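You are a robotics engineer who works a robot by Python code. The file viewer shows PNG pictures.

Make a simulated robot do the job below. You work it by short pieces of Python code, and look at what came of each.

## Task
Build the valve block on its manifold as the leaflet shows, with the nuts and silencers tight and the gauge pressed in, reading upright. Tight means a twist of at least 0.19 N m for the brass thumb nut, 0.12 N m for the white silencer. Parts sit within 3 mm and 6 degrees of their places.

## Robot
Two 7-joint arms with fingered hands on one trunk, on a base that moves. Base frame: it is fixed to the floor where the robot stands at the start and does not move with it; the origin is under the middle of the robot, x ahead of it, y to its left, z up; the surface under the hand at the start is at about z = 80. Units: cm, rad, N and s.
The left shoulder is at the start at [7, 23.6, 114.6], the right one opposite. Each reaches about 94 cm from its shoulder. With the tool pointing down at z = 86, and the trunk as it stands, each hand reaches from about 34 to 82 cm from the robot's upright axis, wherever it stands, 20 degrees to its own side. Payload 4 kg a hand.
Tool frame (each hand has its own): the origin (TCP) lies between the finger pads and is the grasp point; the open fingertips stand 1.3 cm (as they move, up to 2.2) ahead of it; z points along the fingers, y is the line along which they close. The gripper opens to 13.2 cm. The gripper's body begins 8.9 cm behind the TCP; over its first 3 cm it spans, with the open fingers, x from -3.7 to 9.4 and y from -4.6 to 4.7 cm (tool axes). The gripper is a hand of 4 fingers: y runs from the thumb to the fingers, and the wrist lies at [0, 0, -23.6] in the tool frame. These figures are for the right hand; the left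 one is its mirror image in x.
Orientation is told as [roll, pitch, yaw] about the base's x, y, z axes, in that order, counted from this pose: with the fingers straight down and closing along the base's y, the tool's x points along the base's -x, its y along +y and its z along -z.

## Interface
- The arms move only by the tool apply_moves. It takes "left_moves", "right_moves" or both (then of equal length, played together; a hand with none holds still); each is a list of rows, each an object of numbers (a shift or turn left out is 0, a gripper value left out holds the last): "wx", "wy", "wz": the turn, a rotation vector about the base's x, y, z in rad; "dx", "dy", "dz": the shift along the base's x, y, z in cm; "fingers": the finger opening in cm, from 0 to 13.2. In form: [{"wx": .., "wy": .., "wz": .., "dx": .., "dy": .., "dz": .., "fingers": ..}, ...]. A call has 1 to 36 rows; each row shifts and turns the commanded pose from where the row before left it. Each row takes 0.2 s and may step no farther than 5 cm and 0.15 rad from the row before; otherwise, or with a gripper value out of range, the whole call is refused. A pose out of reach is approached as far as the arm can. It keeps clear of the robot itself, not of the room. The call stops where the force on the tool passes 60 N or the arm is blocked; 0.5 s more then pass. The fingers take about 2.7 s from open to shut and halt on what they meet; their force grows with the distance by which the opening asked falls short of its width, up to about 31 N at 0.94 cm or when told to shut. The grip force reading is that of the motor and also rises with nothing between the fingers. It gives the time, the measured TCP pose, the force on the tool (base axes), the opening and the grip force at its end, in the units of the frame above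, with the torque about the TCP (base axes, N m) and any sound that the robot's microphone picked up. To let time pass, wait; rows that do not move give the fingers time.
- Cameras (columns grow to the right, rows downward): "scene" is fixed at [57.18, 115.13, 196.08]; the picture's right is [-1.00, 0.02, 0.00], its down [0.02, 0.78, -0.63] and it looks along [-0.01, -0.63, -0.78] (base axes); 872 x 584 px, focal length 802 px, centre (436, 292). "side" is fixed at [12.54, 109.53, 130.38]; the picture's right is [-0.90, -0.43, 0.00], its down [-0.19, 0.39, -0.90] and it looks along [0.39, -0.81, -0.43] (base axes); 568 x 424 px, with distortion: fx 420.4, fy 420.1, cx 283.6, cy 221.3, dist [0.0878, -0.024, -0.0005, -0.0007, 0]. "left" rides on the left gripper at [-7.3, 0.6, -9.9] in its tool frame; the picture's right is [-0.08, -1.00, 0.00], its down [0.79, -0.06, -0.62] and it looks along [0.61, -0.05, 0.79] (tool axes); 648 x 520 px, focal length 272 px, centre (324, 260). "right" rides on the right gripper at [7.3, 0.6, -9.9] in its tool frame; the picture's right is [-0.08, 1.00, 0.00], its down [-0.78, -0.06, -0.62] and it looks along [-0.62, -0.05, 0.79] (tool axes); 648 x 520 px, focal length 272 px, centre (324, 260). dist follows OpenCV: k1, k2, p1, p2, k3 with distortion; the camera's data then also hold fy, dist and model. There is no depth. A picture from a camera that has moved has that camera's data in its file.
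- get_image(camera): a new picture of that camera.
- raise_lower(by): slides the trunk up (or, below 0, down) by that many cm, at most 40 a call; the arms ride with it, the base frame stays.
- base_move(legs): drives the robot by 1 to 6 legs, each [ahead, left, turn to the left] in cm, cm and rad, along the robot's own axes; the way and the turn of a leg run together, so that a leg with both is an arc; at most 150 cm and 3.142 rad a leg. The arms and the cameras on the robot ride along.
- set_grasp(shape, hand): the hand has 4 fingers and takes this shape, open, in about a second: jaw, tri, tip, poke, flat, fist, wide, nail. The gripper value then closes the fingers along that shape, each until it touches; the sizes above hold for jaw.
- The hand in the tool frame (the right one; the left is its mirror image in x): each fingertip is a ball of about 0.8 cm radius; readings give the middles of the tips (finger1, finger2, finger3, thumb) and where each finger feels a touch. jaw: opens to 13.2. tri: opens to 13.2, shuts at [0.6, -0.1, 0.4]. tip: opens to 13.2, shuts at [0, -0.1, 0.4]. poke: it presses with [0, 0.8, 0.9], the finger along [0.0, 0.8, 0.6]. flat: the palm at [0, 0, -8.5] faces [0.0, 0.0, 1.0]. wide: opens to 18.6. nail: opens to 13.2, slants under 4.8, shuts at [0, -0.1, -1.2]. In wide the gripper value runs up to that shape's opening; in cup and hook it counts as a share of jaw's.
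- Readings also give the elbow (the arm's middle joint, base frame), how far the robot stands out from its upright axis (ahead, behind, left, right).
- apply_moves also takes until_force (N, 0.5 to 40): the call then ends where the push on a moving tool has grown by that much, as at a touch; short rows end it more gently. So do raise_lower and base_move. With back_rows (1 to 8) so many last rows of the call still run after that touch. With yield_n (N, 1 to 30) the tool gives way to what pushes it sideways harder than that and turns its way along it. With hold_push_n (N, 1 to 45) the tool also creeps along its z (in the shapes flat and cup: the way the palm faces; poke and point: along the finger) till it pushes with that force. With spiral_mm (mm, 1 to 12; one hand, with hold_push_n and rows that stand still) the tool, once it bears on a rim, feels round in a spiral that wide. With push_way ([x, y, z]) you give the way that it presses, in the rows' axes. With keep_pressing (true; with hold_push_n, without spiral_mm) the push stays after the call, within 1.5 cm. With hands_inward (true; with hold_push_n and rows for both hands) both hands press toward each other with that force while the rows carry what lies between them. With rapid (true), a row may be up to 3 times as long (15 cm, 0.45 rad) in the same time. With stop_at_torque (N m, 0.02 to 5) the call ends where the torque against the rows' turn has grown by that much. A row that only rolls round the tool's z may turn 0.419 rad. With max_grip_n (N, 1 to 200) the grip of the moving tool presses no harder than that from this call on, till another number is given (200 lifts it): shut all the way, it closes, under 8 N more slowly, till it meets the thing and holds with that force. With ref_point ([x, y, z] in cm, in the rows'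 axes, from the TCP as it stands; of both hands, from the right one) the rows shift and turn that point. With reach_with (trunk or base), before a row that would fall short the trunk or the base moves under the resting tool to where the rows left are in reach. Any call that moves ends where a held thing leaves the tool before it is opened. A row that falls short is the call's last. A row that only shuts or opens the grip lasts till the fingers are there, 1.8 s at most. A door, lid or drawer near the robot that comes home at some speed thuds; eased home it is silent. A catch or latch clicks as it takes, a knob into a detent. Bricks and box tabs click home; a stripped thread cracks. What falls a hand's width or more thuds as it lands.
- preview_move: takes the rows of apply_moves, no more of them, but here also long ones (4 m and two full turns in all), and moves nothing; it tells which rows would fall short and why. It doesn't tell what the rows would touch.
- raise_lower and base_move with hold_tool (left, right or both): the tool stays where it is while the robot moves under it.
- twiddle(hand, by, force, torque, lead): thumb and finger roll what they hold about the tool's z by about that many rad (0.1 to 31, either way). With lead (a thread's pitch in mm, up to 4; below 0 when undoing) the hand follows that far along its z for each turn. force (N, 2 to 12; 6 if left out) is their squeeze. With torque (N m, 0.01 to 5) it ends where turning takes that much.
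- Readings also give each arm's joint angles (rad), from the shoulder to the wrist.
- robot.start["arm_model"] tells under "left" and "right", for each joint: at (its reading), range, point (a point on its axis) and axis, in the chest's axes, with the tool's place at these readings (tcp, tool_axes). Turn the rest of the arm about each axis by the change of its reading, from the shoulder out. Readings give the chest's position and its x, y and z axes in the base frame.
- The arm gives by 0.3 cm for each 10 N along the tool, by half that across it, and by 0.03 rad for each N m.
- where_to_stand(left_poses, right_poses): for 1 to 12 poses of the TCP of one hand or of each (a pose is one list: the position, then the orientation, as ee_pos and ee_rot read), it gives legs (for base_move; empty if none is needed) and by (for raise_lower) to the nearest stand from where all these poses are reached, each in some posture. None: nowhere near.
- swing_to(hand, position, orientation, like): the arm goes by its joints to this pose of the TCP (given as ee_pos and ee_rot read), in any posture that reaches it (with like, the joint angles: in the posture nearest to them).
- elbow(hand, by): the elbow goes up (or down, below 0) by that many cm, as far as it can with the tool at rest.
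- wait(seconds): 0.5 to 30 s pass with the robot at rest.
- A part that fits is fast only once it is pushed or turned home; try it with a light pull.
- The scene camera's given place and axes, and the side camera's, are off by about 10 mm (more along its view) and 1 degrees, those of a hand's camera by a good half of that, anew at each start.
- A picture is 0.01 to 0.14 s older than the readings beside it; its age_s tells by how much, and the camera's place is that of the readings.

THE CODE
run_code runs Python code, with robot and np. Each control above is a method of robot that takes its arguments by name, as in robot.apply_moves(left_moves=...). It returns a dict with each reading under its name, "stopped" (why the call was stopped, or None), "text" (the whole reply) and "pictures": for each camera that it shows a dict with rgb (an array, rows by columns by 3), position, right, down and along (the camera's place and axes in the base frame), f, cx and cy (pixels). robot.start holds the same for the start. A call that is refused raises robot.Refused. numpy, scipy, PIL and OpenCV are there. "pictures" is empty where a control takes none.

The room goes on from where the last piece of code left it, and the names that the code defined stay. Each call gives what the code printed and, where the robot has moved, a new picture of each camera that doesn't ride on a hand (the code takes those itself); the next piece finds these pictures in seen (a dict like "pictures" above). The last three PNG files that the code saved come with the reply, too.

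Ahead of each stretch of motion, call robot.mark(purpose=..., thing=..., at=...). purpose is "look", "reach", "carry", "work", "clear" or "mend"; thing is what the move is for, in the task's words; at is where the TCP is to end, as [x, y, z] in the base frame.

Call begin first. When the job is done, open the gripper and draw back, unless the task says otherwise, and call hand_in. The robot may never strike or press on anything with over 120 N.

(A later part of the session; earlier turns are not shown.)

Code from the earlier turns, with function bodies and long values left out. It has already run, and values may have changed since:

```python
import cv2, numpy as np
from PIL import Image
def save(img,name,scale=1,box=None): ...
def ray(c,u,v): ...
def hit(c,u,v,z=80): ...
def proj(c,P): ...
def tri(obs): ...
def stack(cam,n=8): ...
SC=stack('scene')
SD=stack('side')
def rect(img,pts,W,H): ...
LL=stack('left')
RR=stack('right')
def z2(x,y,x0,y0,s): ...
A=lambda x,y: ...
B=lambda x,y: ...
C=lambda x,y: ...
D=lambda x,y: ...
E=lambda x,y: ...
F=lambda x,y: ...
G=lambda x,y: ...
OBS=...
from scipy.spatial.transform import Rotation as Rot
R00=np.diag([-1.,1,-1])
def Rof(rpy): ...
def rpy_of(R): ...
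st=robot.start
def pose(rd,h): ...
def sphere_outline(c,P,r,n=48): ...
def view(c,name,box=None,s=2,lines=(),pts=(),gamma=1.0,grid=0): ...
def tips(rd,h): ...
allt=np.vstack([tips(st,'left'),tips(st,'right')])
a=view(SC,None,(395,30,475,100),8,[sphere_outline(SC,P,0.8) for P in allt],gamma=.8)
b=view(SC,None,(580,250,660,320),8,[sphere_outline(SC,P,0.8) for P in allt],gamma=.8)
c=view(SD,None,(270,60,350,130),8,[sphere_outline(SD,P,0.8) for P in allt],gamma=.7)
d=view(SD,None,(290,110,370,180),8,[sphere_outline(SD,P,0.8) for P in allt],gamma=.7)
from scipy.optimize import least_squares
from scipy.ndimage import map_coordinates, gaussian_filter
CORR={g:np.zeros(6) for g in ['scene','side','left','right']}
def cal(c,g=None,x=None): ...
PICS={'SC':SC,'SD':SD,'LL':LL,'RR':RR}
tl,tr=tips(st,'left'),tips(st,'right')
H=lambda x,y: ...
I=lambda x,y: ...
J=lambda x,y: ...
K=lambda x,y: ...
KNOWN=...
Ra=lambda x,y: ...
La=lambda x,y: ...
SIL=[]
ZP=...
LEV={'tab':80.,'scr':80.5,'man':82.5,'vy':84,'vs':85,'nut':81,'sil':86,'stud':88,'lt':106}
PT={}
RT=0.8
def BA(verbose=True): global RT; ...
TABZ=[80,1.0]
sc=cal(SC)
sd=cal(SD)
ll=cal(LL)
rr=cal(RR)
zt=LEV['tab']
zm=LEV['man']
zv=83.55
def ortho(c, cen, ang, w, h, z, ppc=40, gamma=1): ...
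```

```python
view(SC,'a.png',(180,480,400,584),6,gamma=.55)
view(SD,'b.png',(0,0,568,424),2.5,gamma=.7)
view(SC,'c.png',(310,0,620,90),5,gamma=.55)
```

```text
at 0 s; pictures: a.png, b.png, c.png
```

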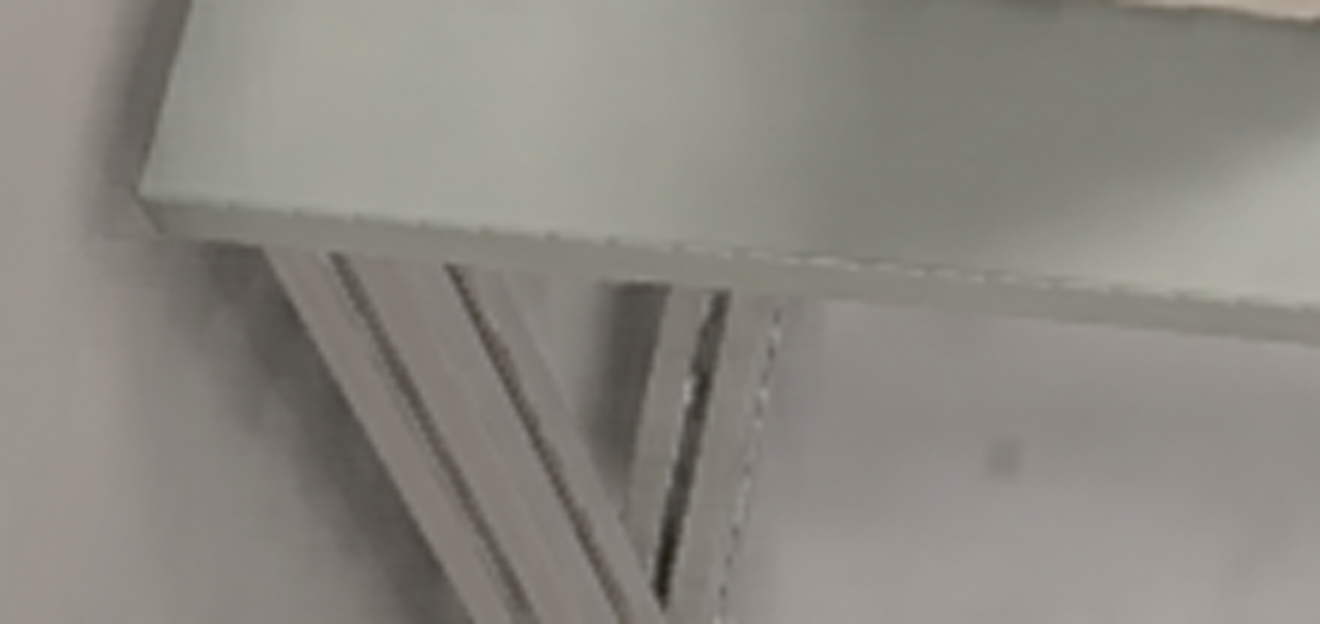

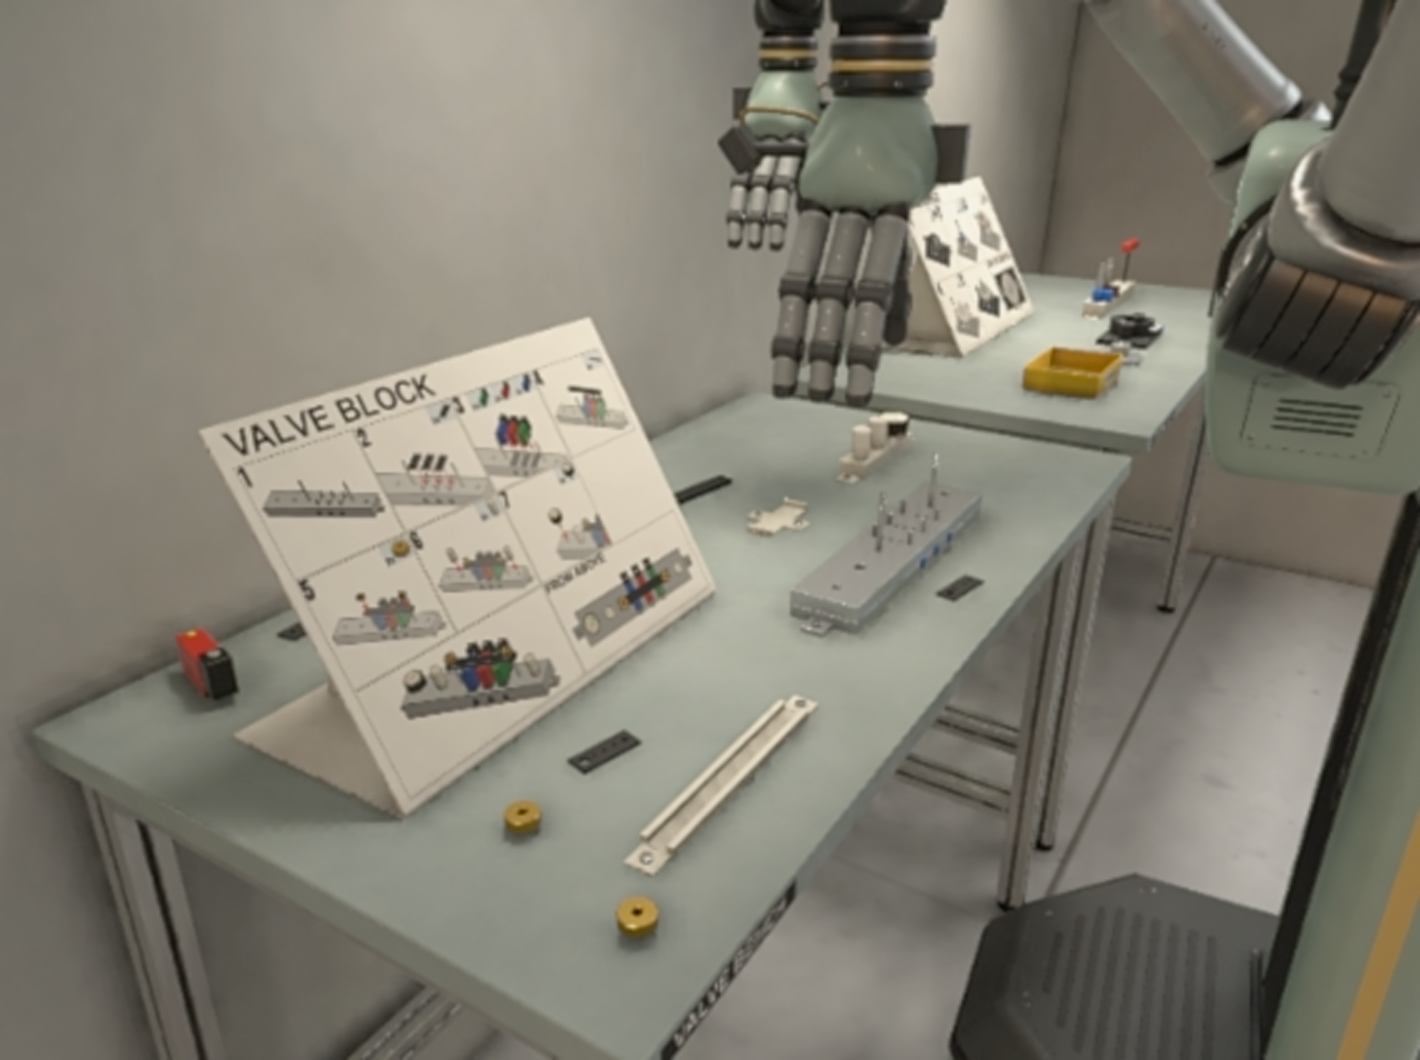

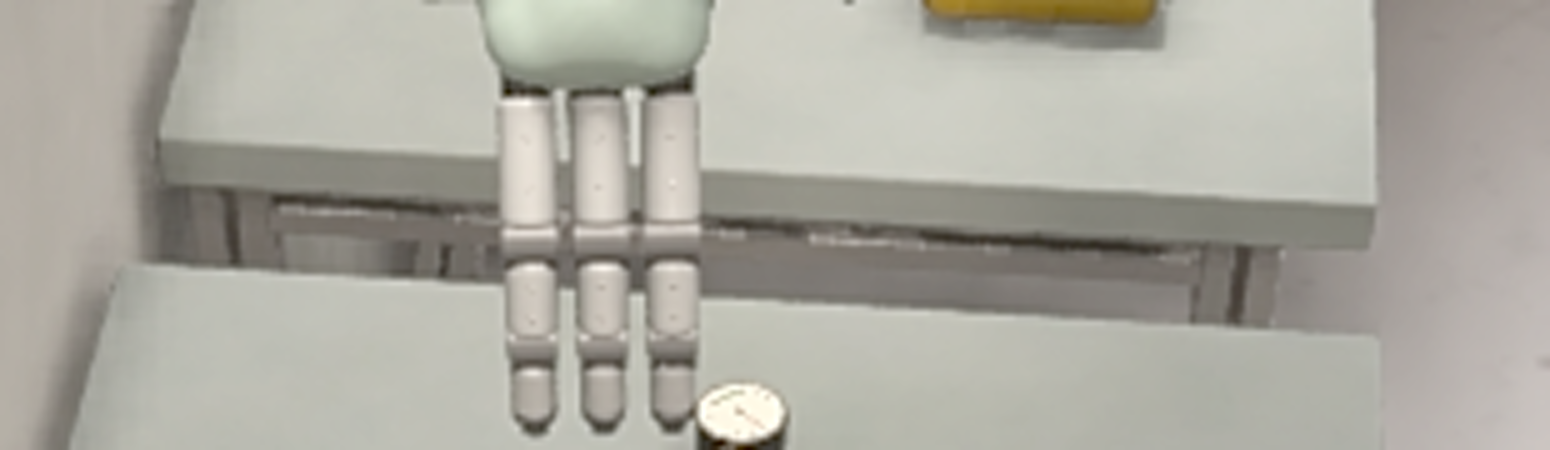

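```python
TH=np.radians(6.75); U=np.array([np.sin(TH),np.cos(TH),0]); V=np.array([np.cos(TH),-np.sin(TH),0]); Z=np.array([0,0,1.])
def uv_(P): return np.array([P@U,P@V,P[2]])
def W(u,v,z): return u*U+v*V+z*Z
Q=lambda x,y:z2(x,y,0,0,2.5)
f1,f2=hit(sd,*Q(1215,556),0),hit(sd,*Q(1368,578),0); print(uv_(f1),uv_(f2))
uw=(f1@U+f2@U)/2
for q in [(1075,20),(1043,270)]:
    d=ray(sd,*Q(*q)); P=sd['position']+d*(uw-sd['position']@U)/(d@U); print(uv_(P))
for q in [(752,388),(33,735),(1130,460),(1155,435),(1035,272)]: print(q,uv_(hit(sd,*Q(*q),zt)))
print('leg foot',uv_(hit(sd,*Q(1010,908),0)),uv_(hit(sd,*Q(1045,848),0)),uv_(hit(sd,*Q(1166,610),0)))
lines=[proj(sc,np.array([W(u,v,0) for u in np.linspace(20,80,10)])) for v in (84,88,92)]
a=SC['rgb'].astype(float); g=a.mean(2)
c2=dict(SC); c2['rgb']=np.clip((a-70)*3.5,0,255).astype(np.uint8)
view(c2,'a.png',(230,500,400,584),8,lines)
def wallimg(c,v,u0=-10,u1=85,z0=82,z1=125,ppc=8):
    X,Y=np.meshgrid(np.arange(u1,u0,-1/ppc),np.arange(z1,z0,-1/ppc))
    P=X[...,None]*U+v*V+Y[...,None]*Z; p=proj(c,P).astype(np.float32)
    g=c['rgb'].astype(np.float32).mean(2); im=cv2.remap(g,p[...,0],p[...,1],cv2.INTER_LINEAR)
    return gaussian_filter(im,3)/np.maximum(gaussian_filter(im,30),1)-1
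SC2=cal(dict(stack('scene',20),g='scene'));SD2=cal(dict(stack('side',20),g='side'))
Image.fromarray(np.clip(128+np.vstack([wallimg(SC2,86),wallimg(SD2,86)])*5000,0,255).astype(np.uint8)).save('b.png')
```

```text
[-200.55   24.85    0.  ] [-207.37  -11.4     0.  ]
[-203.96   86.65  136.18]
[-203.96   85.07   73.86]
(752, 388) [-37.49  84.74  80.17]
(33, 735) [78.22 82.78 80.17]
(1130, 460) [-35.03  24.33  80.17]
(1155, 435) [-47.72  23.79  80.17]
(1035, 272) [-164.7    76.37   80.17]
leg foot [-32.65  29.89   0.  ] [-50.68  29.22   0.  ] [-158.6   29.6    0. ]
at 0 s; pictures: a.png, b.png
```

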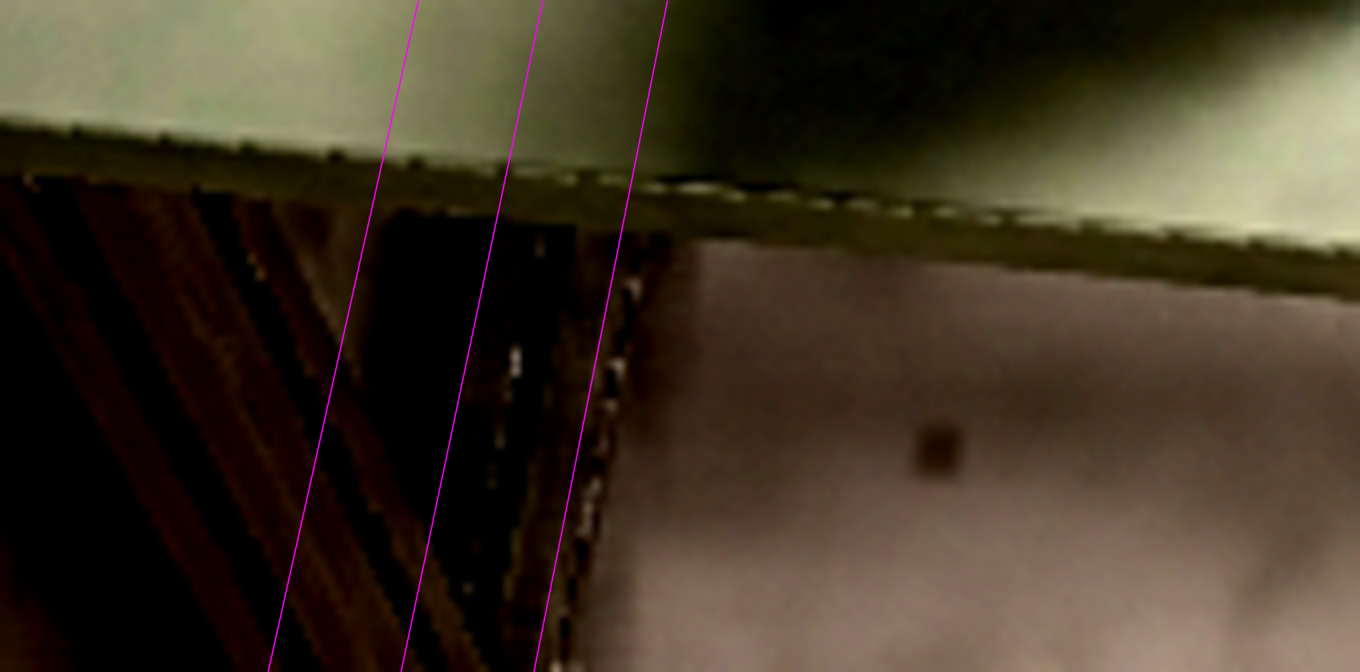

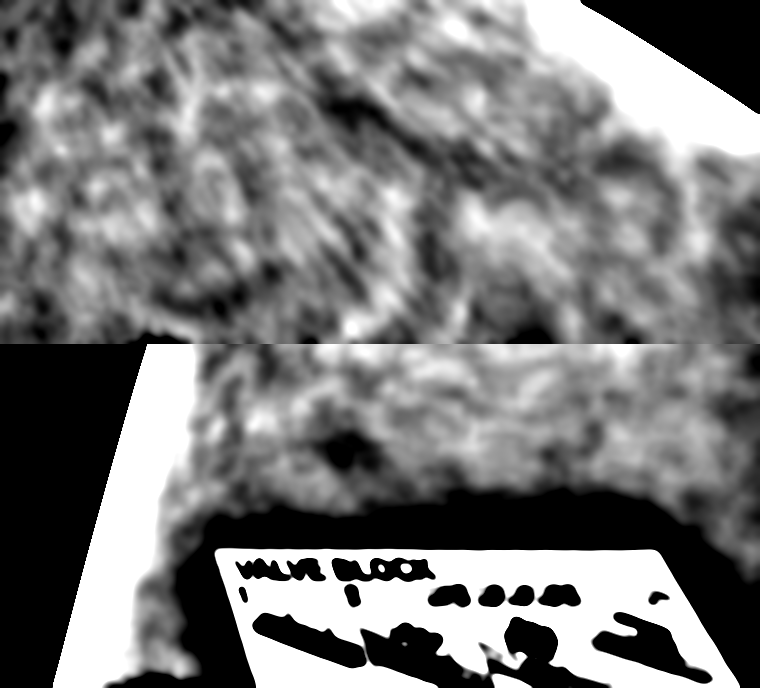

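```python
print('column base plate',tri([(sc,*z2(497,742,436,0,2)),(ll,*G(793,418))]),tri([(sc,*z2(458,589,436,0,2)),(ll,*G(920,425))]))
print('chest low front', [hit(sd,*Q(1215,455),z) for z in (95,100,105)], [hit(sc,*z2(505,320,436,0,2),z) for z in (95,100,105)])
AM=st['arm_model']
def fk(h,q):
    m=AM[h]; R=np.eye(3); t=np.zeros(3); pts=[]; axs=[]
    for i in range(7):
        p=np.array(m['point'][i]); a=np.array(m['axis'][i]); a=a/np.linalg.norm(a)
        pts.append(R@p+t); axs.append(R@a)
        Ri=Rot.from_rotvec(a*(q[i]-m['at'][i])).as_matrix()
        t=R@(p-Ri@p)+t; R=R@Ri
    return R@np.array(m['tcp'])+t, R@np.array(m['tool_axes']).T, np.array(pts), np.array(axs)
def Ryaw(y): return Rof([0,0,np.radians(y)])
def P6(p,yaw): return [float(v) for v in p]+[0.,0.,float(np.radians((yaw+180)%360-180))]
S=[W(12.43,38.4,84.5),W(8.68,38.4,84.5),W(4.9,38.4,84.5)]
print([uv_(np.array(p)) for p in [(39.78,7.88,83),(39.33,4.11,83),(38.87,.36,83)]])
Lp=[P6((85.6,45.5,81.5),88.4),P6((85.6,45.5,112),88.4),P6((85.9,56.4,82),156),P6((49.9,51,81.5),70),P6(S[0],173),P6(S[1],173),P6((38.7,65.8,81),90)]
Rp=[P6((31.5,10.6,81.5),74),P6(S[2],-7),P6((79.6,19.5,82),41),P6((79.2,6,82),-12),P6((50.3,-28.3,84),-7)]
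print(robot.where_to_stand(left_poses=Lp))
print(robot.where_to_stand(left_poses=Lp,right_poses=Rp))
print(robot.where_to_stand(right_poses=Rp[:2]))
```

```text
column base plate (array([-3.7 , 14.46, 31.67]), [array([-0.1,  0.1]), array([0. , 0.1])]) (array([ -5.29, -12.24,  27.04]), [array([-0.,  0.]), array([0., 0.])])
chest low front [array([11. ,  1.6, 95. ]), array([ 11.32,  17.17, 100.  ]), array([ 11.64,  32.74, 105.  ])] [array([ 9.76,  8.28, 95.  ]), array([ 12.14,  13.56, 100.  ]), array([ 14.52,  18.84, 105.  ])]
[array([12.5 , 38.58, 83.  ]), array([ 8.7 , 38.57, 83.  ]), array([ 4.93, 38.56, 83.  ])]
{'stopped': None, 'text': 'legs: [[22.5, 15.0, 0.0], [0.0, 0.0, -0.262]]\nby: 10.0', 'legs': [[22.5, 15.0, 0.0], [0.0, 0.0, -0.262]], 'by': 10.0, 'pictures': {}}
{'stopped': None, 'text': 'legs: [[30.0, 22.5, 0.0], [0.0, 0.0, -0.262]]\nby: 20.0', 'legs': [[30.0, 22.5, 0.0], [0.0, 0.0, -0.262]], 'by': 20.0, 'pictures': {}}
{'stopped': None, 'text': 'legs: []\nby: 0.0', 'legs': [], 'by': 0.0, 'pictures': {}}
at 0 s; pictures: scene, side
```

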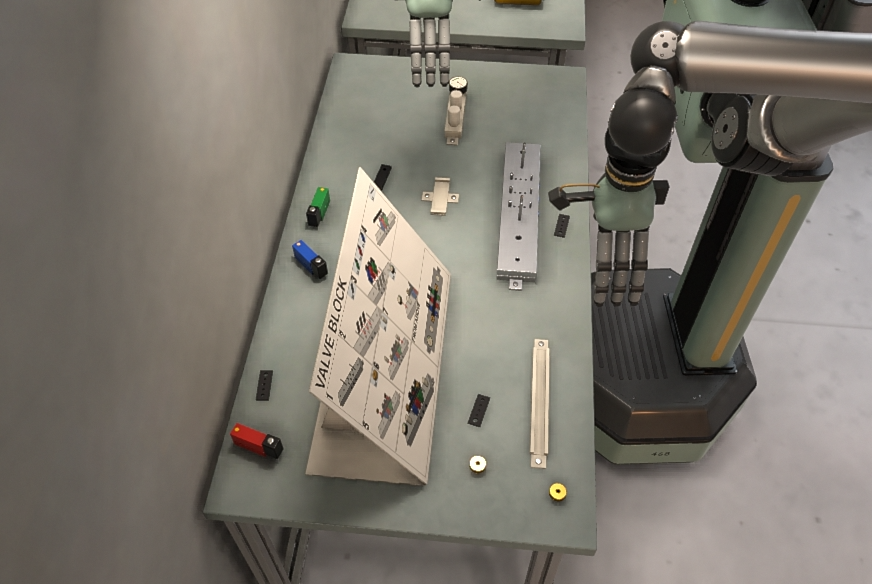

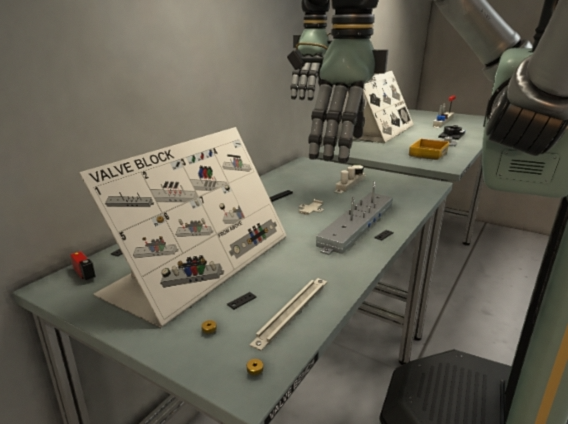

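```python
from scipy.interpolate import PchipInterpolator
CUR={'r':st}
def upd(r):
    CUR['r']=r; return r
def show(r,h,extra=()):
    ks=['ee_pos','ee_rot','wrist_force','ft_torque','opening','gripper_force','joint angles','elbow']+list(extra)
    print('stopped:',r['stopped'],'t',r.get('t'),'|',' '.join(f"{k}={r.get(h+'_'+k)}" for k in ks))
    known=('t:','left_','right_','trunk travel','robot x','stands out','chest ')
    for l in r['text'].split('\n'):
        if not l.startswith(known) or 'touch' in l: print('  >',l)
def plan(h,wps,f=None,step=3.5,rstep=0.12,nmin=3,rd=None,n=None,fspan=(0,1)):
    """wps: list of (pos, yaw_deg or R). Smooth path from the present pose; yaw is unwrapped as given."""
    rd=rd or CUR['r']; p0,R0=pose(rd,h)
    Ps=[p0]+[np.array(w[0],float) for w in wps]
    Rs=[R0]
    for w in wps: Rs.append(Rs[-1] if w[1] is None else (Ryaw(w[1]) if np.isscalar(w[1]) else w[1]))
    rv=[Rot.from_matrix(Rs[i+1]@Rs[i].T).as_rotvec() for i in range(len(wps))]
    L=[max(np.linalg.norm(Ps[i+1]-Ps[i])/step,np.linalg.norm(rv[i])/rstep,1e-3) for i in range(len(wps))]
    s=np.concatenate([[0],np.cumsum(L)])
    if len(wps)>1: ip=PchipInterpolator(s,np.array(Ps))
    else: ip=lambda t:Ps[0]+(Ps[1]-Ps[0])*t/s[-1]
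    def Rat(t):
        i=min(np.searchsorted(s,t,side='right')-1,len(wps)-1); return Rot.from_rotvec(rv[i]*(t-s[i])/L[i]).as_matrix()@Rs[i]
    N=n or max(nmin,int(np.ceil(s[-1]))+2)
    while True:
        w=np.minimum(1,np.minimum(np.arange(N)+.7,N-np.arange(N)-.5)/2.2); t=np.concatenate([[0],np.cumsum(w)])/w.sum()*s[-1]
        rows=[];ok=True
        for i in range(N):
            d=ip(t[i+1])-ip(t[i]); r=Rot.from_matrix(Rat(t[i+1])@Rat(t[i]).T).as_rotvec()
            if np.linalg.norm(d)>4.9 or np.linalg.norm(r)>0.148: ok=False
            rows.append(dict(dx=float(d[0]),dy=float(d[1]),dz=float(d[2]),wx=float(r[0]),wy=float(r[1]),wz=float(r[2])))
        if ok: break
        N+=1
    if f is not None:
        for i,rw in enumerate(rows):
            if i>=fspan[0]*N: rw['fingers']=float(f)
    return rows
def run(h,rows,quiet=False,**kw):
    for i in range(0,len(rows),36):
        r=upd(robot.apply_moves(**{h+'_moves':rows[i:i+36]},**kw))
        if r['stopped']: break
    if not quiet: show(r,h)
    return r
def prev(h,rows): 
    t=robot.preview_move(**{h+'_moves':rows[:36]})['text']; print(len(rows),'rows:',t); return t
def mark(p,thing,at): robot.mark(purpose=p,thing=thing,at=[float(v) for v in at])
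def snap(name,h,n=4):
    c=stack(h,n); c['g']=h; c['rd']=CUR['r']; PICS[name]=c; return cal(c)
g1c=np.array([31.46,10.62,zt]); a1=np.radians(74.0); e1=np.array([np.cos(a1),np.sin(a1),0])
grip1=g1c-1.6*e1
rows=plan('right',[((42,5,99),40),(grip1+[0,0,12],70),(grip1+[0,0,2],74),(grip1+[0,0,10],60),(W(12.5,37,90),-6.75),(W(12.5,37,85),-6.75)])
prev('right',rows)
```

```text
29 rows: every row is in reach
right fingertips at the last pose, as now bent (base frame): [[36.7, 15.4, 84.7], [38.9, 15.2, 84.7], [41.2, 14.9, 84.7], [37.2, 0.4, 84.7]]
at 0 s; pictures: scene, side
```

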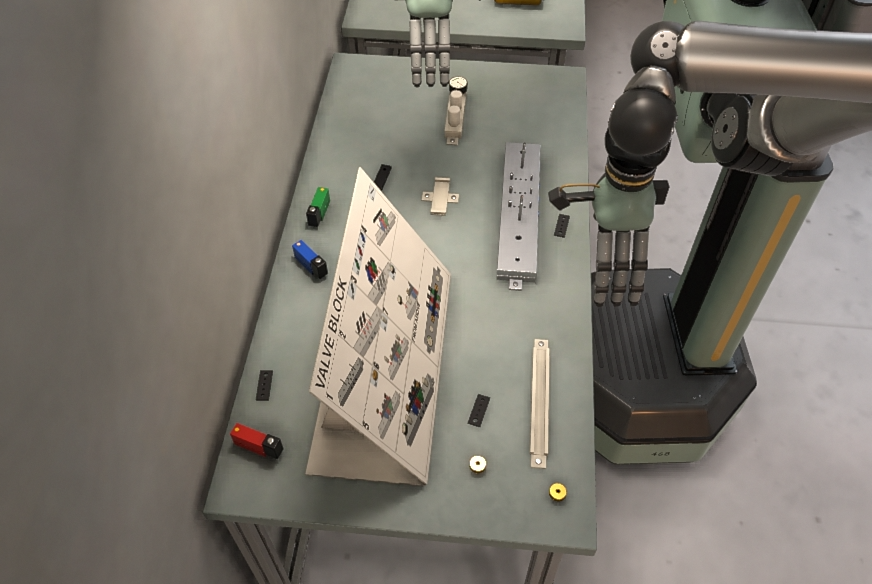

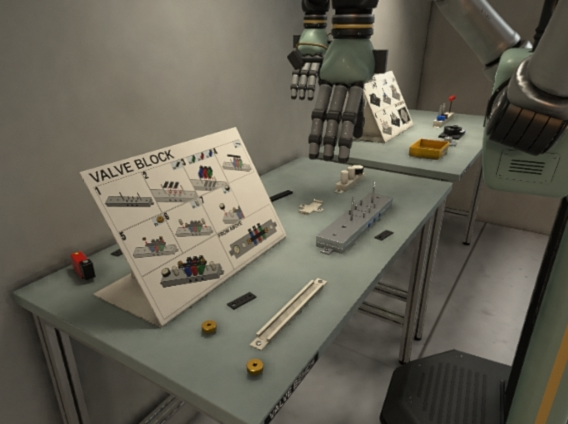

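```python
mark('reach','gasket',grip1+[0,0,1.6])
r=upd(robot.set_grasp(shape='nail',hand='right')); show(r,'right',['fingertips'])
r=run('right',plan('right',[((38.5,5.5,96),52)],f=3.2,step=2.8))
print(r['right_fingertips'])
c=snap('R1','right')
view(c,'a.png',None,2,[sphere_outline(c,P,0.85) for P in tips(r,'right')],[proj(c,PT[k]) for k in ['gaugehole','silhole1','silhole2','stud1base','stud2base','stud1top','stud2top','g1c','man_screw']],gamma=.8)
SC1=cal(dict(stack('scene'),g='scene'));SD1=cal(dict(stack('side'),g='side'))
view(SD1,'b.png',(320,90,420,220),8,[sphere_outline(SD1,P,0.85) for P in tips(r,'right')],gamma=.7)
view(SC1,'c.png',(460,40,600,210),7,[sphere_outline(SC1,P,0.85) for P in tips(r,'right')],gamma=.7)
```

```text
stopped: None t 0.9 | ee_pos=[56.86, -0.41, 113.04] ee_rot=[-0.002, 0.002, 0.001] wrist_force=[0.7, 0.0, -0.1] ft_torque=[0.01, 0.03, 0.04] opening=13.2 gripper_force=0.0 joint angles=[2.426, -0.147, -2.257, 1.033, -1.463, 1.114, 0.92] elbow=[30.84, -15.93, 138.87] fingertips=[[2.23, 9.99, -1.12], [-0.03, 7.44, 0.51], [-2.29, 9.95, -0.99], [-0.08, -7.53, 0.44]]
stopped: None t 4.5 | ee_pos=[38.34, 5.45, 96.11] ee_rot=[0.003, -0.005, 0.904] wrist_force=[0.2, 0.4, 0.4] ft_torque=[0.0, -0.02, -0.01] opening=3.3 gripper_force=0.0 joint angles=[2.318, 0.056, -1.901, 1.981, -0.99, 0.567, 1.07] elbow=[32.98, -22.55, 137.77]
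  > right joints allow a turn about the tool's z of: [1.92, -4.363]
[[2.31, 10.33, -1.33], [0.06, 2.47, -1.11], [-2.39, 10.39, -1.27], [-0.01, -2.58, -1.16]]
at 4 s; pictures: scene, side, a.png, b.png, c.png
```

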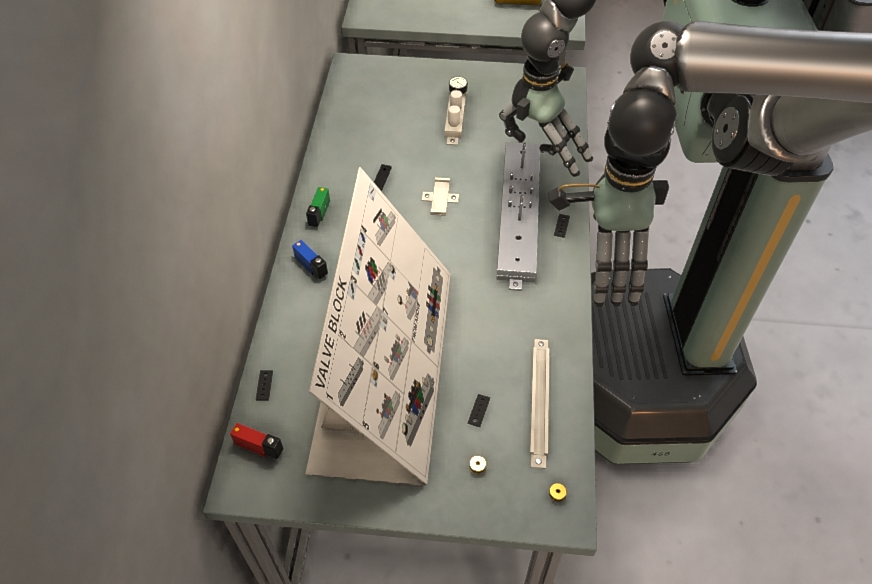

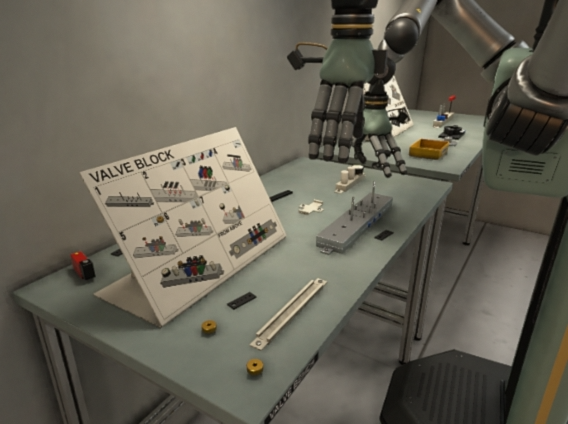

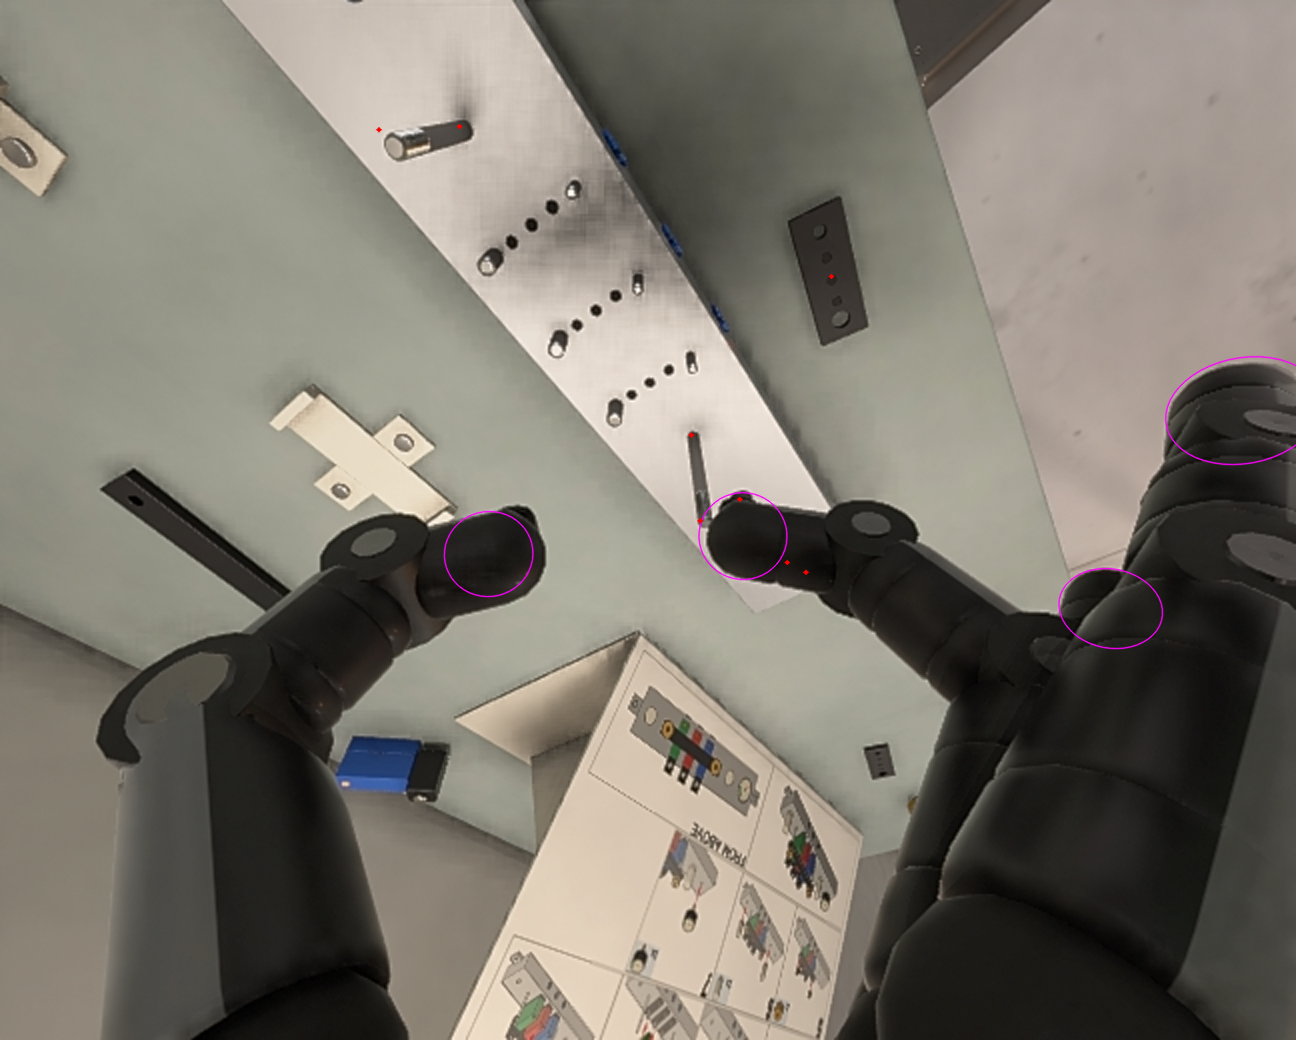

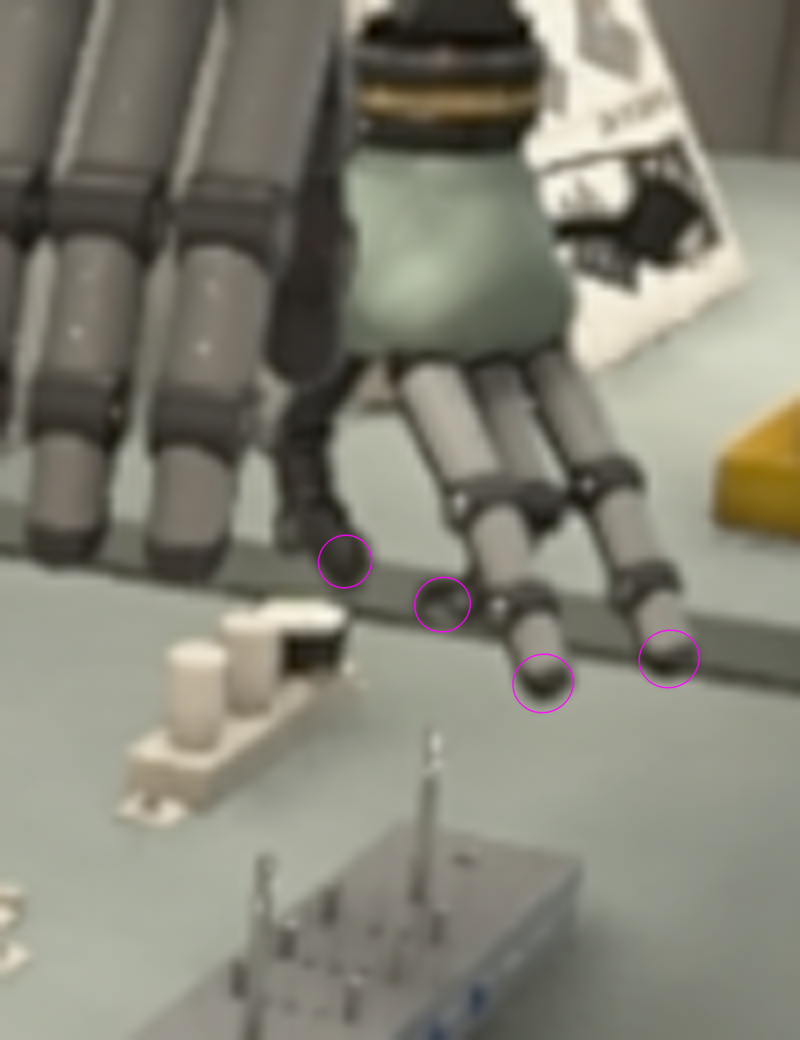

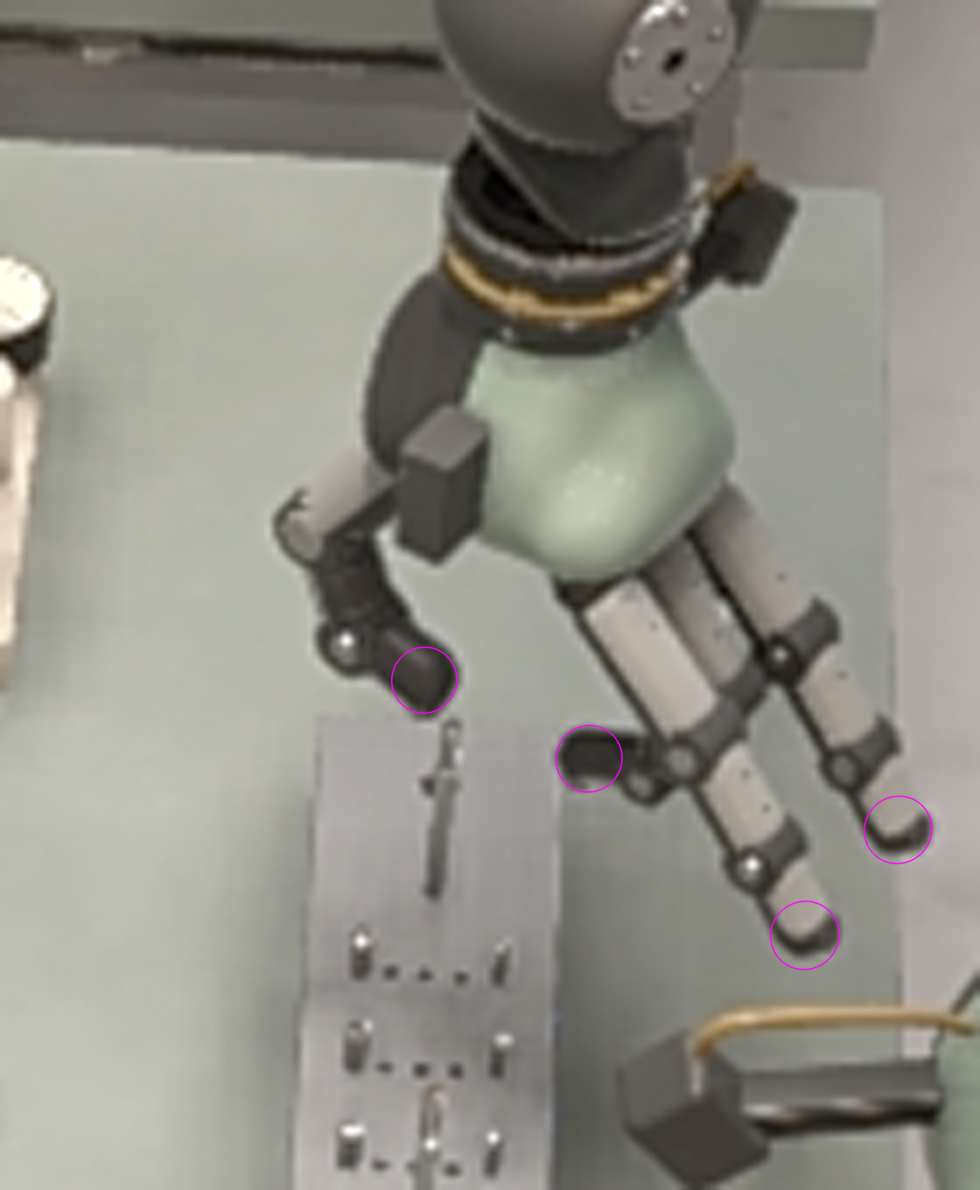

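```python
r=CUR['r']; p,R=pose(r,'right'); c=cal(PICS['R1'])
def tool_hit(c,uv,p,R,axis,val):
    o=R.T@(c['position']-p); d=R.T@ray(c,*uv); return o+d*(val-o[axis])/d[axis]
for nm,q in {'thumb dist':(373,542),'thumb mid':(183,688),'f2 dist':(871,523),'f2 mid':(1048,651),'f1 dist':(1280,422),'f1 mid':(1275,558)}.items():
    print(nm,[tool_hit(c,G(*q),p,R,0,x+(2.3 if nm[:2]=='f1' else 0)) for x in (0.9,1.1)])
Sx=lambda x,y:z2(x,y,460,40,7)
for nm,q,x0 in [('thumb dist',(346,644),0),('thumb mid',(300,532),0),('f2 dist',(645,785),0),('f3 dist',(750,867),-2.3),('f3 mid',(682,762),-2.3),('f1 dist',(845,768),2.3),('f1 mid',(779,657),2.3),('f3 base',(578,592),-2.3),('box corner',(437,562),-2.5),('box corner',(399,530),-2.5)]:
    print(nm,[tool_hit(SC1,Sx(*q),p,R,0,x0-x) for x in (0.9,1.1)])
view(c,'a.png',(180,40,460,280),5,gamma=.8)
view(c,'b.png',(140,230,480,330),4.5,gamma=.45)
view(c,'c.png',(210,300,450,520),6,gamma=.9)
```

```text
thumb dist [array([ 0.9 , -4.38, -1.73]), array([ 1.1 , -4.2 , -1.98])]
thumb mid [array([ 0.9 , -5.88, -4.77]), array([ 1.1 , -5.65, -4.92])]
f2 dist [array([ 0.9 ,  4.55, -1.95]), array([ 1.1 ,  4.44, -2.2 ])]
f2 mid [array([ 0.9 ,  5.94, -4.78]), array([ 1.1 ,  5.78, -4.93])]
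f1 dist [array([ 3.2 ,  8.82, -3.18]), array([ 3.4 ,  8.42, -3.5 ])]
f1 mid [array([ 3.2 ,  6.7 , -5.56]), array([ 3.4 ,  6.41, -5.76])]
thumb dist [array([-0.9 , -4.5 , -1.99]), array([-1.1 , -4.39, -2.19])]
thumb mid [array([-0.9 , -6.18, -4.88]), array([-1.1 , -6.06, -5.07])]
f2 dist [array([-0.9 ,  4.66, -2.08]), array([-1.1 ,  4.76, -2.28])]
f3 dist [array([-3.2 ,  8.98, -3.39]), array([-3.4 ,  9.07, -3.59])]
f3 mid [array([-3.2 ,  6.69, -5.62]), array([-3.4 ,  6.79, -5.81])]
f1 dist [array([ 1.4 ,  8.99, -3.34]), array([ 1.2 ,  9.08, -3.53])]
f1 mid [array([ 1.4 ,  6.68, -5.79]), array([ 1.2 ,  6.77, -5.97])]
f3 base [array([-3.2 ,  3.22, -9.24]), array([-3.4 ,  3.32, -9.43])]
box corner [array([-3.4 , -0.67, -8.35]), array([-3.6 , -0.56, -8.54])]
box corner [array([-3.4 , -1.84, -8.78]), array([-3.6 , -1.72, -8.97])]
at 4 s; pictures: a.png, b.png, c.png
```

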